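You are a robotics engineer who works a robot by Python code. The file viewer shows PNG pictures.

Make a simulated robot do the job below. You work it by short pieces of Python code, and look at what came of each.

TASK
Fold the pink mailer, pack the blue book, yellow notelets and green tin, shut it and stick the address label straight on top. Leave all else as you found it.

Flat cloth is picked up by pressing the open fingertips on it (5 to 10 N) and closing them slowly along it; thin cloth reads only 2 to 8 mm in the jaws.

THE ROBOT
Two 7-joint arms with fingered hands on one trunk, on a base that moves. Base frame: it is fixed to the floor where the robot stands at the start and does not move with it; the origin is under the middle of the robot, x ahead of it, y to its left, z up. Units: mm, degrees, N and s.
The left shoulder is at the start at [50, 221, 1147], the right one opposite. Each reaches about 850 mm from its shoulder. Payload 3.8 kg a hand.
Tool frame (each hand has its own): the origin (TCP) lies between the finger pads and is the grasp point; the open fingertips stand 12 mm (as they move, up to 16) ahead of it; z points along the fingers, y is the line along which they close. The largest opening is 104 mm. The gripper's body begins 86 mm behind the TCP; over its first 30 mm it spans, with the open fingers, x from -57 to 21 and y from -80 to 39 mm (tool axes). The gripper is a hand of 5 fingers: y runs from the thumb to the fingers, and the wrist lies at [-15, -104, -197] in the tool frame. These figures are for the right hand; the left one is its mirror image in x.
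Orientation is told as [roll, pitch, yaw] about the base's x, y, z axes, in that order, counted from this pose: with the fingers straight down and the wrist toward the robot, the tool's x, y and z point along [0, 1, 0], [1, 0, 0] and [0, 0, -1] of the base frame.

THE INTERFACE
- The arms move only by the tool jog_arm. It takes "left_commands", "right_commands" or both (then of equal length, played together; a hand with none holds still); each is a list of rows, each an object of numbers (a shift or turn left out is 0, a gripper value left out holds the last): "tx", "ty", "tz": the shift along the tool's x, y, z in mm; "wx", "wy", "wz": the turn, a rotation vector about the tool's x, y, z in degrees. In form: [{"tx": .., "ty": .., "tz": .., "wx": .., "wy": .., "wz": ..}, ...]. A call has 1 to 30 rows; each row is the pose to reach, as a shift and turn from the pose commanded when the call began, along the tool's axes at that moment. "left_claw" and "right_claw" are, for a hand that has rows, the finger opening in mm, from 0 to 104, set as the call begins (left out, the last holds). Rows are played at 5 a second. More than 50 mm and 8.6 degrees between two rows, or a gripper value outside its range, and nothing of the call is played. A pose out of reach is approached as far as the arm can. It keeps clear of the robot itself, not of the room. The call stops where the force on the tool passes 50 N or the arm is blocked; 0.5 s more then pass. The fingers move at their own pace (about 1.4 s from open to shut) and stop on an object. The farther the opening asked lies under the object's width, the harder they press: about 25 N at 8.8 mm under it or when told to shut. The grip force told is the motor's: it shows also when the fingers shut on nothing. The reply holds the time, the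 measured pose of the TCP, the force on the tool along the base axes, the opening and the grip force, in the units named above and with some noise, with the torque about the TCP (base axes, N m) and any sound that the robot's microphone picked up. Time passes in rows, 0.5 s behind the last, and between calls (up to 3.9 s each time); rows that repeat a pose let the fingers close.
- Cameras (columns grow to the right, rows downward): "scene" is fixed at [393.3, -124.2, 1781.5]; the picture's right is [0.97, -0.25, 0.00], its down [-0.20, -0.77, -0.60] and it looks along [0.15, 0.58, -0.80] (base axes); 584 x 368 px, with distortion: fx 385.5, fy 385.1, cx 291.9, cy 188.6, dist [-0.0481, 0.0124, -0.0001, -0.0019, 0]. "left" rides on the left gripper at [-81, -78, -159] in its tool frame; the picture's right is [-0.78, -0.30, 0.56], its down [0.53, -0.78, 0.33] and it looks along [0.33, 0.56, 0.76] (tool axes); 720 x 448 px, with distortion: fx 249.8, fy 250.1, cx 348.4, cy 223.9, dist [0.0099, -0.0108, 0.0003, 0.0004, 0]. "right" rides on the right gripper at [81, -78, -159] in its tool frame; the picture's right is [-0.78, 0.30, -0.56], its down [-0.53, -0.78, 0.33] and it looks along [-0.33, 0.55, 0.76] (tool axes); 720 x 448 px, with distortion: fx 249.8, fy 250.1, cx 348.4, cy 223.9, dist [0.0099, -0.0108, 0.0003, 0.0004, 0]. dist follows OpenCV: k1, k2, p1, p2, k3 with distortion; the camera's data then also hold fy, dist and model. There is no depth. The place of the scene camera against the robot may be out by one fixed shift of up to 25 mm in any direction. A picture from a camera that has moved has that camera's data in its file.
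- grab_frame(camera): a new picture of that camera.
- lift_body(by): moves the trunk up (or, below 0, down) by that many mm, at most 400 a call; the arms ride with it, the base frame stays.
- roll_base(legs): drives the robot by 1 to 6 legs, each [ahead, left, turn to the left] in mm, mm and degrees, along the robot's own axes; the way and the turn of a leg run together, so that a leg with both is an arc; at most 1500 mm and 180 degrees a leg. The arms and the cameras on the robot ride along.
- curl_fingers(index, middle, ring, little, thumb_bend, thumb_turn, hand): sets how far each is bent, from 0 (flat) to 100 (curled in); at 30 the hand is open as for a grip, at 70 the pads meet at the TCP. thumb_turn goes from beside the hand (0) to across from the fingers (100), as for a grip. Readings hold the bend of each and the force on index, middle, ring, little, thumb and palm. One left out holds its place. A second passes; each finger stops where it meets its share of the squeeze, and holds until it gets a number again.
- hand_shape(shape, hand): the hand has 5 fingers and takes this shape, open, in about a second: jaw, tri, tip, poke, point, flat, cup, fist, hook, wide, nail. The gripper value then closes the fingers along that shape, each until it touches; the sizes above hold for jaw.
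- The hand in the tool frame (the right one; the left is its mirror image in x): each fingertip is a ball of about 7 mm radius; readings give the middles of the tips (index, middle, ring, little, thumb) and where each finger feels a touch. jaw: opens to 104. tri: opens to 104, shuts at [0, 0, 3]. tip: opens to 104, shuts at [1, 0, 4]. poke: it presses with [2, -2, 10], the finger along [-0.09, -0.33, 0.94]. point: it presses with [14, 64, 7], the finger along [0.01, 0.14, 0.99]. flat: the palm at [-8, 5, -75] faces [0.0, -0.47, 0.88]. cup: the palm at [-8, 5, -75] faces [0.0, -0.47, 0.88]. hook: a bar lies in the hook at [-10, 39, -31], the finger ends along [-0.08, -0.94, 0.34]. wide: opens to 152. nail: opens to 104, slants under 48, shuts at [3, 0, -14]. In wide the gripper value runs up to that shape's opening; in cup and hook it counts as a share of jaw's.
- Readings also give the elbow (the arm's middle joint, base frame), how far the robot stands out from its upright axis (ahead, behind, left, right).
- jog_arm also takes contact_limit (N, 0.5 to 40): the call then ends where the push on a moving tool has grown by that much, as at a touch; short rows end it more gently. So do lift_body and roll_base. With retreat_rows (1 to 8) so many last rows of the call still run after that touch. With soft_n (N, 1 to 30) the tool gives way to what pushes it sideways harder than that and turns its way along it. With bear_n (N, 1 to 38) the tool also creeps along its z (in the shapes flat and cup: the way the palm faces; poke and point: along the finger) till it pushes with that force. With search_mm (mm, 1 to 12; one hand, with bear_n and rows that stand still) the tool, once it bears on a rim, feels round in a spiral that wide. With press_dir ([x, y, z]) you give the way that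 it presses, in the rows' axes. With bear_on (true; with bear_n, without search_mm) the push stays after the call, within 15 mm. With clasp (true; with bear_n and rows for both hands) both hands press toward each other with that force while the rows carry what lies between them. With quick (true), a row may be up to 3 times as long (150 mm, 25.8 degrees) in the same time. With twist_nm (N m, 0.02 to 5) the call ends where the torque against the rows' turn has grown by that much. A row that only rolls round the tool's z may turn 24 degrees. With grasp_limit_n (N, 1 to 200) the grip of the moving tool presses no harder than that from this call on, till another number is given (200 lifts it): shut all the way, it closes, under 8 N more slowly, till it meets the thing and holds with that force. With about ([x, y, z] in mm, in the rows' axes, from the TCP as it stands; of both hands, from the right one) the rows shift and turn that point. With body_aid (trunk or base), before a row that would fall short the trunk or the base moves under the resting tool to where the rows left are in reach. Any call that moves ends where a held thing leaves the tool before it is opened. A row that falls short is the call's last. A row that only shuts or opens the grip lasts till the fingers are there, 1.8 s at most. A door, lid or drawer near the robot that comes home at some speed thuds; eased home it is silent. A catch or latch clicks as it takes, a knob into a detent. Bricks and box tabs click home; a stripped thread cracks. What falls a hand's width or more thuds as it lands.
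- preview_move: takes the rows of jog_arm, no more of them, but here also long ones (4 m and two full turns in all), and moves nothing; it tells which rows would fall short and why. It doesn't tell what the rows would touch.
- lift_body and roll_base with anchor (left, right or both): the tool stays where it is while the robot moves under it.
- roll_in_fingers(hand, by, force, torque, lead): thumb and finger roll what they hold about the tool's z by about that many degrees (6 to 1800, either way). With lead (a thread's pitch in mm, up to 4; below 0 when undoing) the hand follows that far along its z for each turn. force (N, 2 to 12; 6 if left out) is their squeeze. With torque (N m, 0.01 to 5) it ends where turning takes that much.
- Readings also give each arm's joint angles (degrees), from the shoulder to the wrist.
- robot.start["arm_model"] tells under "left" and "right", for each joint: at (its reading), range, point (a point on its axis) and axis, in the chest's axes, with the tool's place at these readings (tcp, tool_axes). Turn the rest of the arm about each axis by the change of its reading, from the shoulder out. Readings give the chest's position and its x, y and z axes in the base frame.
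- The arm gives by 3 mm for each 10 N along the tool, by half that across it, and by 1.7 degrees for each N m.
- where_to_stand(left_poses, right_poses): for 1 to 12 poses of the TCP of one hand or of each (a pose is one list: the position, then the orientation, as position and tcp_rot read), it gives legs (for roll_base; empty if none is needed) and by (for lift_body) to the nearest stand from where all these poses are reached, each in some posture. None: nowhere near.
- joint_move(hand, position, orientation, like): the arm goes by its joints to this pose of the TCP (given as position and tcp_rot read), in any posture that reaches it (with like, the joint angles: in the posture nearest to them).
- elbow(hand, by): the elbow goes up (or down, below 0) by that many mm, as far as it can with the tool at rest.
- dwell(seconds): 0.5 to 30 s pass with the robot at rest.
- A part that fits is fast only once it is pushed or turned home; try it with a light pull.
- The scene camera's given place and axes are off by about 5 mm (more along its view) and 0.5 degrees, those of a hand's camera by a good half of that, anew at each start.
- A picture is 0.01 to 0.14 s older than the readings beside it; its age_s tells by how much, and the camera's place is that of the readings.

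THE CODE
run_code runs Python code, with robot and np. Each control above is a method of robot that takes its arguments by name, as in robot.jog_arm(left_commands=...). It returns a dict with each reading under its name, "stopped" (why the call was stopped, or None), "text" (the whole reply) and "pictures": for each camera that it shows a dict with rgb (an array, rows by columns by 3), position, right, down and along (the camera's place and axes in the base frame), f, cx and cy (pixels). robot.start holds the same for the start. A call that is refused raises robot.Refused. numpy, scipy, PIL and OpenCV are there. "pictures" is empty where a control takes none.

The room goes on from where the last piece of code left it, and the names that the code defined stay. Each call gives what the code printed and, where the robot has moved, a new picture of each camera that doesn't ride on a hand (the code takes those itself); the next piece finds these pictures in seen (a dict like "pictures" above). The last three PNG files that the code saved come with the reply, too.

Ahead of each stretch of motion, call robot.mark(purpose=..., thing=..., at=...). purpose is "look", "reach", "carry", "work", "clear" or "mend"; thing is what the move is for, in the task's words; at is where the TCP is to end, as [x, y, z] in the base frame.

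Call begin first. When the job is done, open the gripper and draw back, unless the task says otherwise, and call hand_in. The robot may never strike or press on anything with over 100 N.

Request:
begin()

```text
The code runs in /workdir/runs/start0.
t: 0.0
left_position: [278.4, 422.6, 967.0]
left_tcp_rot: [-0.1, 0.1, -0.1]
left_force: [0.5, -0.4, 0.5]
left_wrist_torque: [-0.01, 0.01, -0.02]
left_finger_gap: 103.7
left_gripper_force: 0.0
left_shape: jaw
left_bend: [30.0, 30.0, 30.0, 30.0, 30.0, 97.0]
left_finger forces: [0.0, 0.0, 0.1, 0.0, 0.0, 0.0]
left_fingertips: [[-6.2, 57.8, 2.6], [11.2, 59.2, 3.6], [27.5, 59.6, 0.2], [42.7, 57.0, -19.0], [0.7, -59.7, 2.2]]
left_joint angles: [-30.4, 33.6, 69.7, 143.8, 73.3, -92.8, -0.9]
left_elbow: [-81.6, 408.1, 961.5]
right_position: [498.6, 8.5, 992.0]
right_tcp_rot: [0.0, 0.0, 0.0]
right_force: [0.9, -0.9, 0.8]
right_wrist_torque: [0.03, -0.02, 0.02]
right_finger_gap: 103.6
right_gripper_force: 0.2
right_shape: jaw
right_bend: [30.0, 30.0, 30.0, 30.0, 30.0, 97.0]
right_finger forces: [0.0, 0.1, 0.1, 0.0, 0.1, 0.0]
right_fingertips: [[6.3, 57.6, 2.9], [-10.6, 59.1, 4.6], [-27.9, 59.5, 0.1], [-43.4, 57.2, -19.4], [0.1, -58.8, 1.8]]
right_joint angles: [53.4, 1.0, -38.6, 109.3, 6.6, -115.2, 41.0]
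right_elbow: [271.9, -207.6, 957.8]
trunk travel left (down, up): [-225.0, 231.0]
robot x, y, heading: [-4.9, 1.3, 0.3]
stands out: [576.0, 316.0, 486.0, 290.0]
chest position: [11.1, 0.3, 1151.7]
chest axes: [[0.99, 0.0, -0.141], [0.0, 1.0, -0.0001], [0.141, 0.0001, 0.99]]
at 0 s; pictures: scene
```

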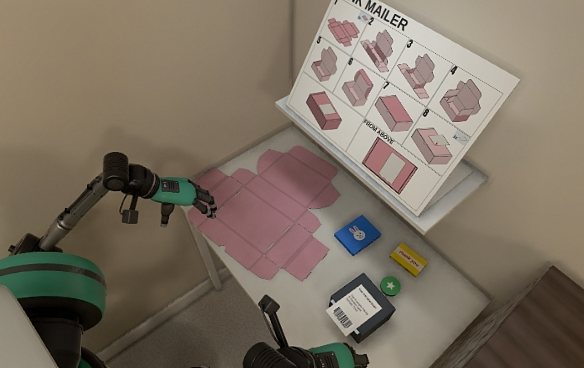

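```python
from PIL import Image
import cv2, json
print(robot.start.keys())
print(json.dumps(robot.start['arm_model'],default=str))
def save(p,name,sc=2,crop=None):
    im=Image.fromarray(p['rgb'])
    if crop: im=im.crop(crop)
    im=im.resize((int(im.width*sc),int(im.height*sc)),Image.LANCZOS); im.save(name)
P={}
for c in ['scene','left','right']:
    r=robot.grab_frame(camera=c)
    P[c]=r['pictures'][c]
    print(c,{k:v for k,v in P[c].items() if k!='rgb'})
save(P['scene'],'s.png',3)
save(P['left'],'l.png',2)
save(P['right'],'r.png',2)
```

```text
dict_keys(['stopped', 'text', 't', 'left_position', 'left_tcp_rot', 'left_force', 'left_wrist_torque', 'left_finger_gap', 'left_gripper_force', 'left_shape', 'left_bend', 'left_finger forces', 'left_fingertips', 'left_joint angles', 'left_elbow', 'right_position', 'right_tcp_rot', 'right_force', 'right_wrist_torque', 'right_finger_gap', 'right_gripper_force', 'right_shape', 'right_bend', 'right_finger forces', 'right_fingertips', 'right_joint angles', 'right_elbow', 'trunk travel left (down, up)', 'robot x, y, heading', 'stands out', 'chest position', 'chest axes', 'pictures', 'arm_model'])
{"left": {"at": [-30.39, 33.56, 69.7, 143.81, 73.32, -92.77, -0.85], "range": [[-66.0, 170.0], [-23.0, 147.0], [-147.0, 147.0], [2.0, 144.0], [-164.0, 164.0], [-115.0, 115.0], [-172.0, 172.0]], "point": [[39.8, 151.9, 0.3], [39.8, 221.0, 0.3], [2.9, 269.4, -62.7], [-66.7, 405.6, -201.6], [9.9, 435.5, -129.9], [159.7, 438.8, 35.3], [198.6, 438.7, -3.6]], "axis": [[0.0, -1.0, -0.0001], [0.8627, 0.0001, -0.5058], [0.4215, -0.5529, 0.7188], [0.7121, -0.289, -0.6399], [-0.6717, -0.0151, -0.7407], [0.0087, -0.9999, 0.0125], [-0.7075, 0.0027, 0.7067]], "slides": [false, false, false, false, false, false, false], "tcp": [290.6, 423.2, -145.4], "tool_axes":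 [[0.0018, 1.0, -0.002], [0.9902, -0.0015, 0.1397], [0.1397, -0.0022, -0.9902]]}, "right": {"at": [53.42, 0.98, -38.57, 109.33, 6.57, -115.17, 41.01], "range": [[-66.0, 170.0], [-23.0, 147.0], [-147.0, 147.0], [2.0, 144.0], [-164.0, 164.0], [-115.0, 115.0], [-172.0, 172.0]], "point": [[39.8, -152.2, 0.2], [39.8, -221.2, 0.2], [110.1, -222.7, -52.0], [288.3, -207.8, -155.4], [334.5, -139.8, -83.6], [375.0, -7.4, 91.2], [413.9, -7.4, 52.3]], "axis": [[0.0, -1.0, -0.0001], [-0.5958, 0.0001, -0.8031], [0.803, -0.017, -0.5957], [0.3607, -0.7818, 0.5086], [0.1818, 0.5938, 0.7838], [0.463, -0.7549, 0.4646], [0.7079, -0.0005, -0.7063]], "slides": [false, false, false, false, false, false, false], "tcp": [506.1, 7.5, -89.5], "tool_axes": [[0.0006, 1.0, -0.0001], [0.9901, -0.0006, 0.1403], [0.1403, -0.0002, -0.9901]]}}
scene {'position': array([ 393.3, -124.2, 1781.5]), 'right': array([ 0.9676, -0.2525,  0.    ]), 'down': array([-0.2017, -0.7727, -0.6018]), 'along': array([ 0.152 ,  0.5823, -0.7986]), 'f': 385.5, 'cx': 291.9, 'cy': 188.6, 'fy': 385.1, 'dist': array([-0.0481,  0.0124, -0.0001, -0.0019,  0.    ]), 'model': 'radial', 'age_s': 0.135}
left {'position': array([ 201.7,  341.7, 1127.3]), 'right': array([-0.2976, -0.7777, -0.5537]), 'down': array([-0.7767,  0.5345, -0.3333]), 'along': array([ 0.5553,  0.3309, -0.7631]), 'f': 249.8, 'cx': 348.4, 'cy': 223.9, 'fy': 250.1, 'dist': array([ 0.0099, -0.0108,  0.0003,  0.0004,  0.    ]), 'model': 'radial', 'age_s': 0.118}
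right {'position': array([ 421.9,   89.2, 1150.5]), 'right': array([ 0.2956, -0.776 ,  0.5572]), 'down': array([-0.7784, -0.5338, -0.3304]), 'along': array([ 0.5538, -0.336 , -0.7618]), 'f': 249.8, 'cx': 348.4, 'cy': 223.9, 'fy': 250.1, 'dist': array([ 0.0099, -0.0108,  0.0003,  0.0004,  0.    ]), 'model': 'radial', 'age_s': 0.11}
at 0 s; pictures: s.png, l.png, r.png
```

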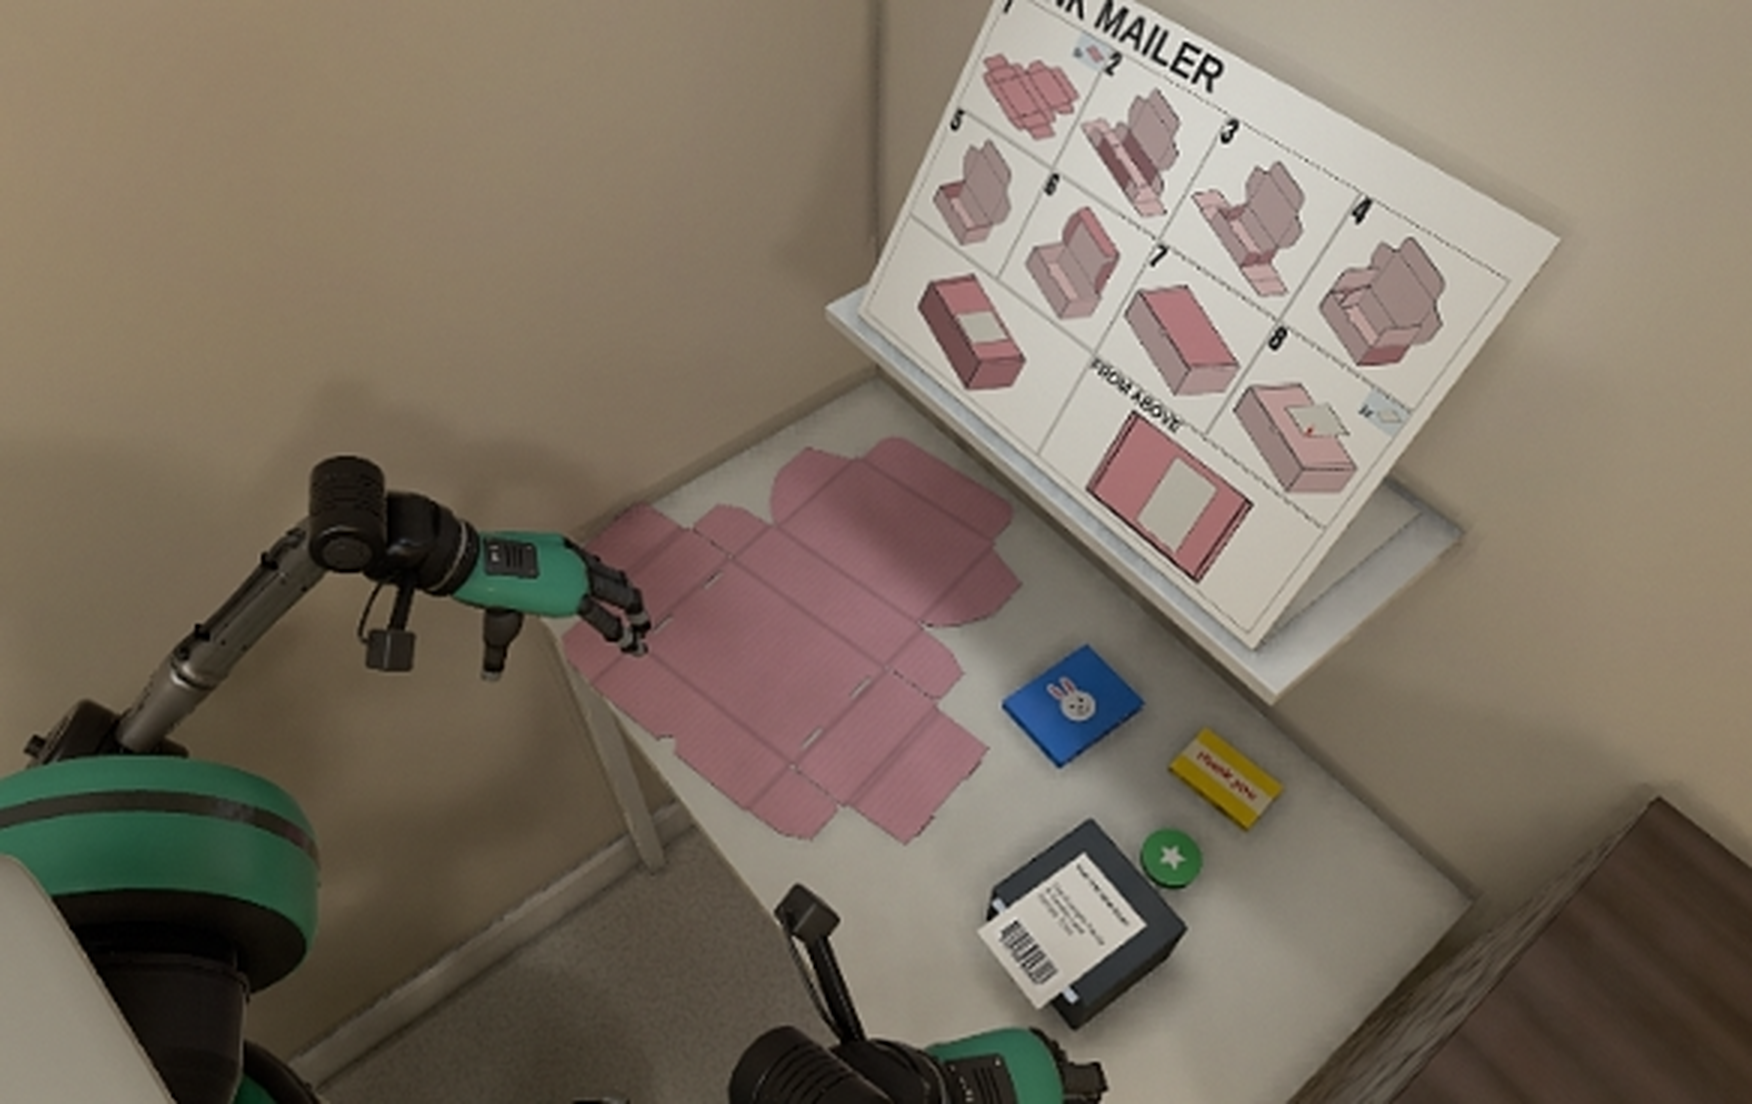

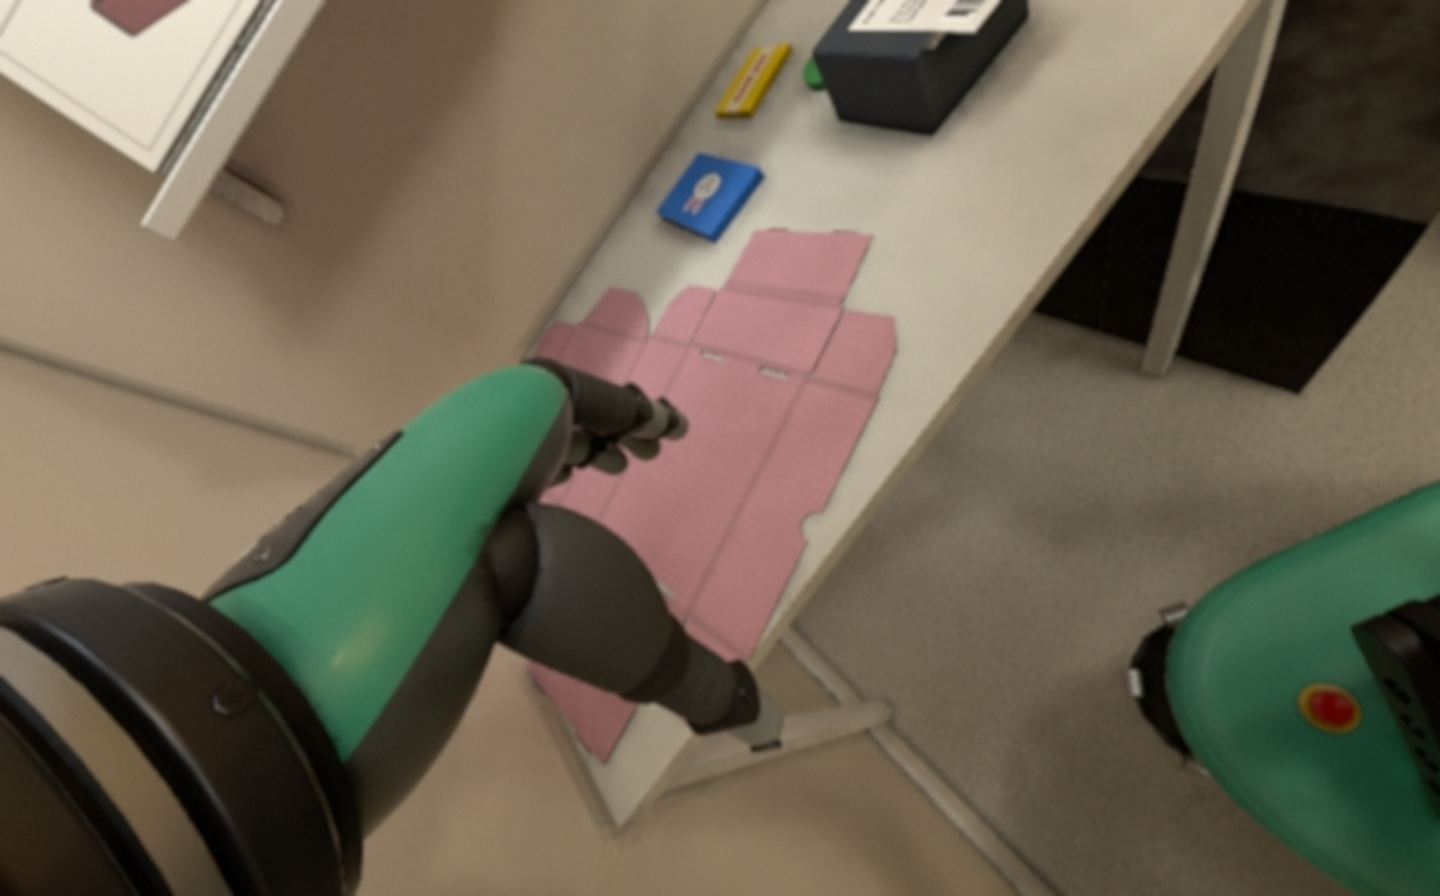

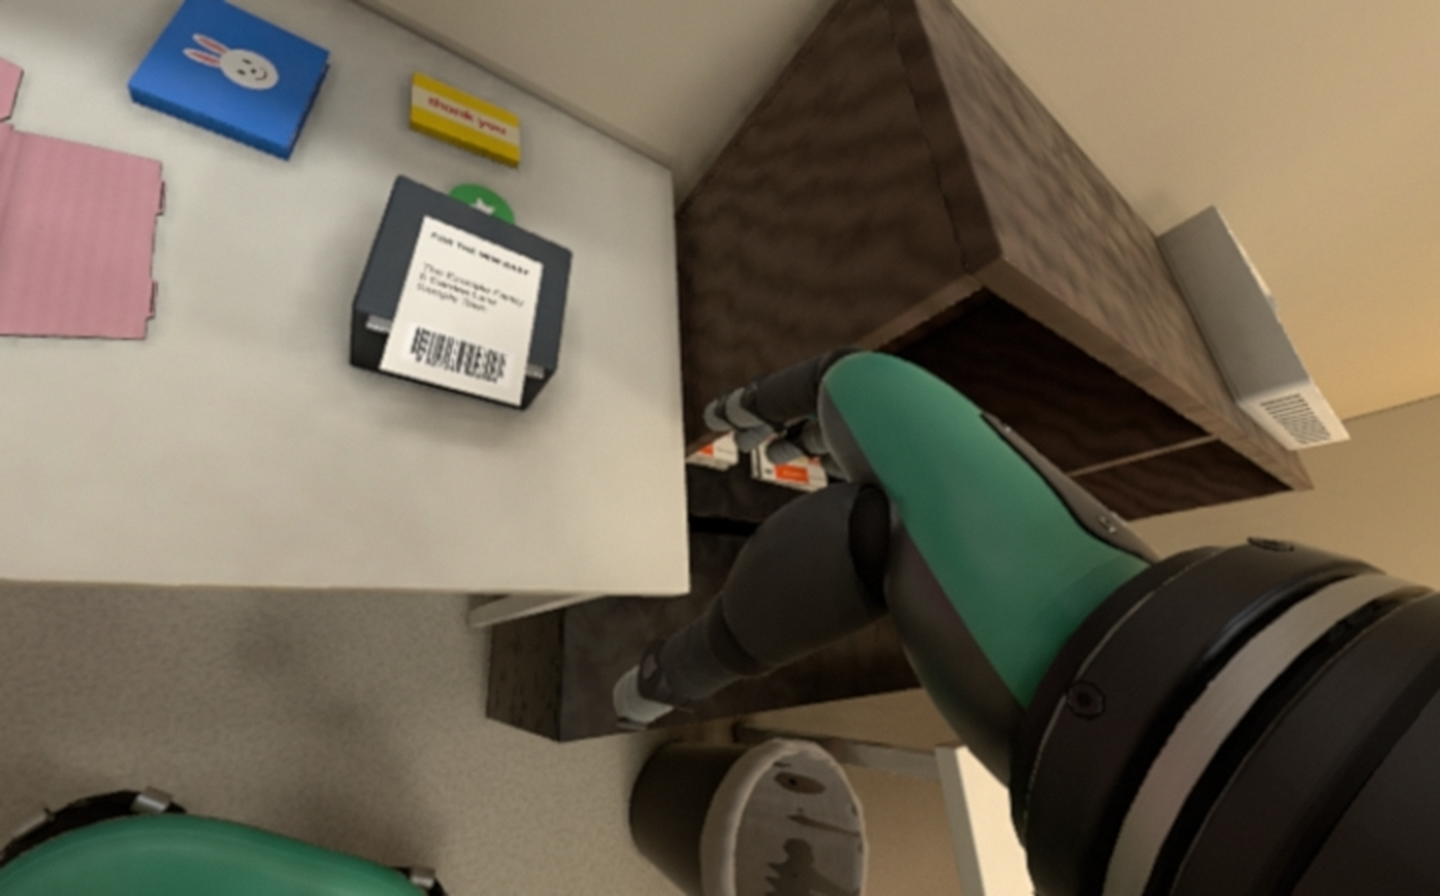

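```python
def avg(cam,n=8):
    ps=[robot.grab_frame(camera=cam)['pictures'][cam] for i in range(n)]
    p=dict(ps[-1]); p['rgb']=np.clip(np.mean([q['rgb'].astype(float) for q in ps],0)+.5,0,255).astype(np.uint8)
    for k in ['position','right','down','along']: p[k]=np.mean([q[k] for q in ps],0)
    return p
P0={c:avg(c) for c in ['scene','left','right']}
src=np.float32([[1005,-20],[1558,240],[1255,648],[860,315]])/3
dst=np.float32([[0,0],[1700,0],[1700,1200],[0,1200]])
H=cv2.getPerspectiveTransform(src,dst)
Image.fromarray(cv2.warpPerspective(P0['scene']['rgb'],H,(1700,1200),flags=cv2.INTER_CUBIC)).save('g.png')
save(P0['scene'],'s.png',8,(175,130,355,295))
```

```text
at 0 s; pictures: g.png, s.png
```

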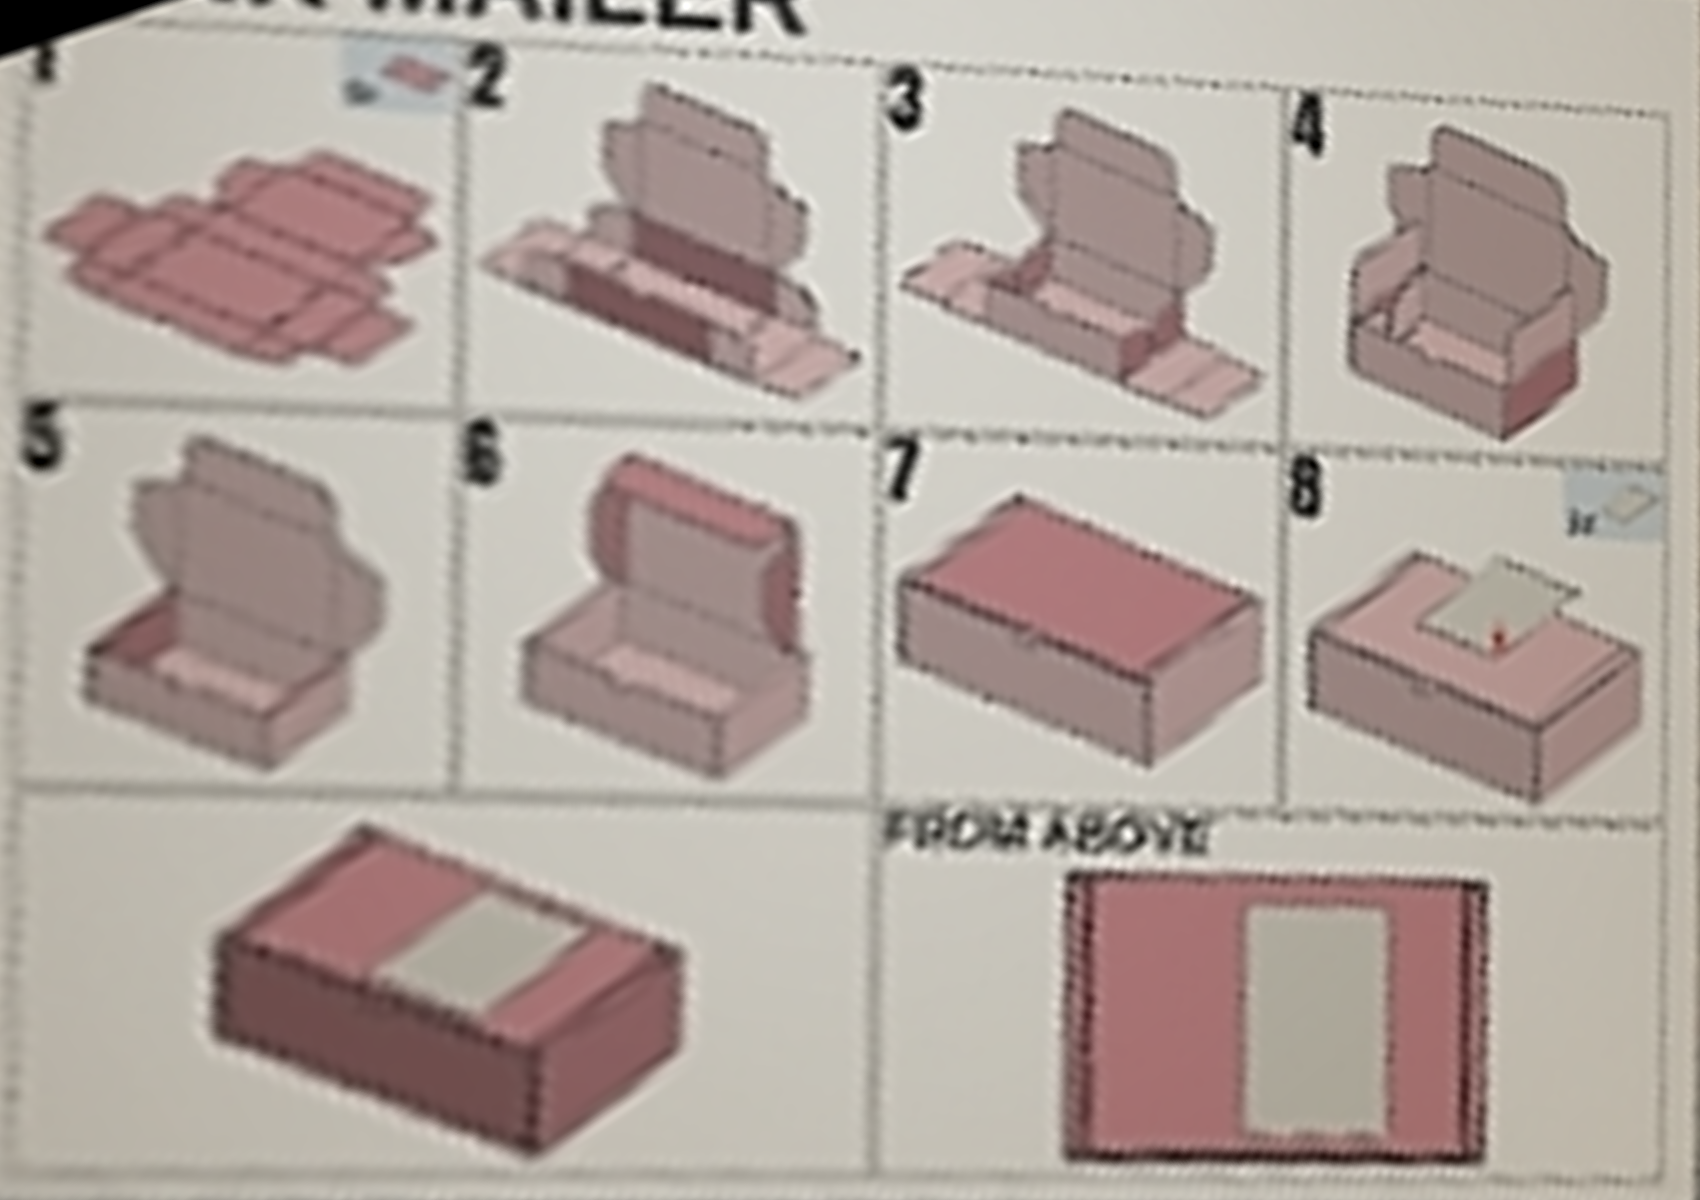

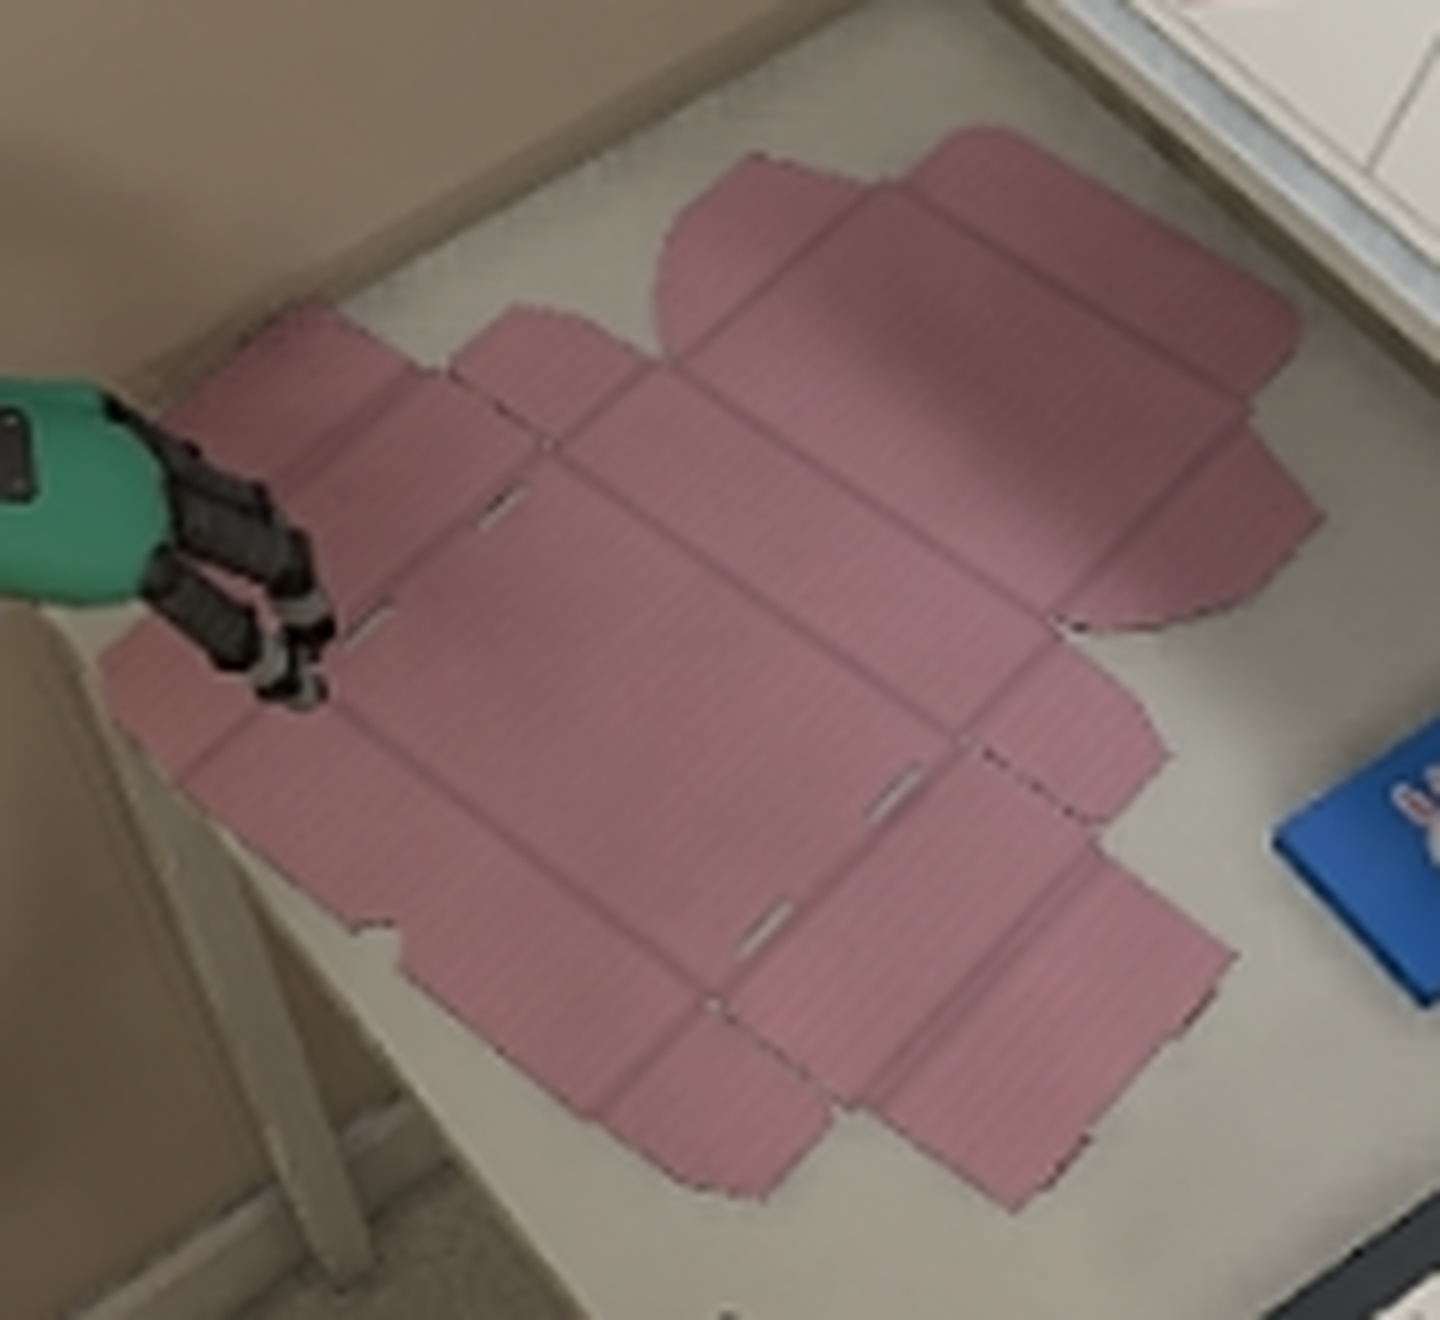

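```python
def K(p): return np.array([[p['f'],0,p['cx']],[0,p['fy'],p['cy']],[0,0,1.]])
def RC(p):
    M=np.array([p['right'],p['down'],p['along']],float); u,s,v=np.linalg.svd(M); return u@v
def ray(p,uv):
    n=cv2.undistortPoints(np.array(uv,float).reshape(-1,1,2),K(p),np.array(p['dist'],float)).reshape(2)
    d=RC(p).T@np.array([n[0],n[1],1]); return np.array(p['position'],float),d/np.linalg.norm(d)
def onz(p,uv,z):
    o,d=ray(p,uv); return o+d*(z-o[2])/d[2]
def proj(p,X):
    X=np.array(X,float).reshape(-1,3); c=(X-p['position'])@RC(p).T
    x=c[:,0]/c[:,2]; y=c[:,1]/c[:,2]; k1,k2,p1,p2,k3=p['dist']; r2=x*x+y*y
    f=1+k1*r2+k2*r2*r2+k3*r2**3
    xd=x*f+2*p1*x*y+p2*(r2+2*x*x); yd=y*f+p1*(r2+2*y*y)+2*p2*x*y
    uv=np.stack([p['f']*xd+p['cx'],p['fy']*yd+p['cy']],1); uv[(c[:,2]<=1)|(r2>5)]=-1000
    return uv
def tri(*obs):
    A=np.zeros((3,3));b=np.zeros(3);rs=[]
    for p,uv in obs:
        o,d=ray(p,uv); M=np.eye(3)-np.outer(d,d); A+=M;b+=M@o; rs.append((o,M))
    X=np.linalg.solve(A,b); return X.round(1),[round(float(np.linalg.norm(M@(X-o))),1) for o,M in rs]
def up(uv,sc,off=(0,0)): return ((uv[0]+.5)/sc-.5+off[0],(uv[1]+.5)/sc-.5+off[1])
S,L,R=P0['scene'],P0['left'],P0['right']
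o=(175,130)
print(tri((S,up((1015,1213),8,o)),(L,up((872,236),2)),(R,up((145,338),2))))
print(tri((S,up((1238,955),8,o)),(L,up((757,231),2)),(R,up((161,162),2))))
print(tri((S,up((715,1005),8,o)),(L,up((808,376),2))))
print(tri((S,up((765,928),8,o)),(L,up((774,373),2))))
print(tri((S,up((895,793),8,o)),(L,up((712,356),2))))
print(tri((S,up((1476,903),3)),(R,up((672,172),2))))
print('label',tri((S,up((978,933),3)),(R,up((380,369),2))),tri((S,up((1037,1008),3)),(R,up((521,404),2)),(L,up((975,34),2))),tri((S,up((1083,852),3)),(R,up((425,216),2))),tri((S,up((1147,927),3)),(R,up((543,263),2)),(L,up((849,28),2))))
print('shelf',tri((S,up((826,310),3)),(L,up((0,0),2))),tri((S,up((1273,697),3)),(L,up((141,223),2))))
```

```text
(array([528.5, 274.9, 789.7]), [9.8, 3.6, 7.7])
(array([631.9, 349.1, 787.2]), [11.4, 5.1, 7.0])
(array([441.4, 378.1, 799.6]), [5.5, 5.5])
(array([464.8, 401.8, 799.3]), [7.2, 7.2])
(array([524.6, 445.1, 797.3]), [7.4, 7.4])
(array([1004.7,   93.4,  787.5]), [6.1, 6.1])
label (array([549. , 155.9, 879.8]), [5.5, 5.5]) (array([604.4, 106.5, 812.4]), [14.1, 23.4, 20.5]) (array([658.5, 201. , 866.8]), [7.4, 7.4]) (array([718.9, 151.7, 819. ]), [16.2, 22.9, 25.1])
shelf (array([ 528.8,  530.2, 1207.1]), [5.5, 5.5]) (array([ 612.8,  371.6, 1119.8]), [228.2, 228.2])
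at 0 s; pictures: none, as the robot has not moved
```

```python
print(tri((L,up((872,236),2)),(R,up((145,338),2))),tri((L,up((757,231),2)),(R,up((161,162),2))))
save(L,'l.png',6,(250,0,520,240)); save(R,'r.png',5,(0,0,350,240)); save(S,'s.png',8,(290,195,470,360))
```

```text
(array([533.7, 271.1, 781.2]), [0.6, 0.6]) (array([636.3, 345.2, 780.7]), [0.6, 0.6])
at 0 s; pictures: l.png, r.png, s.png
```

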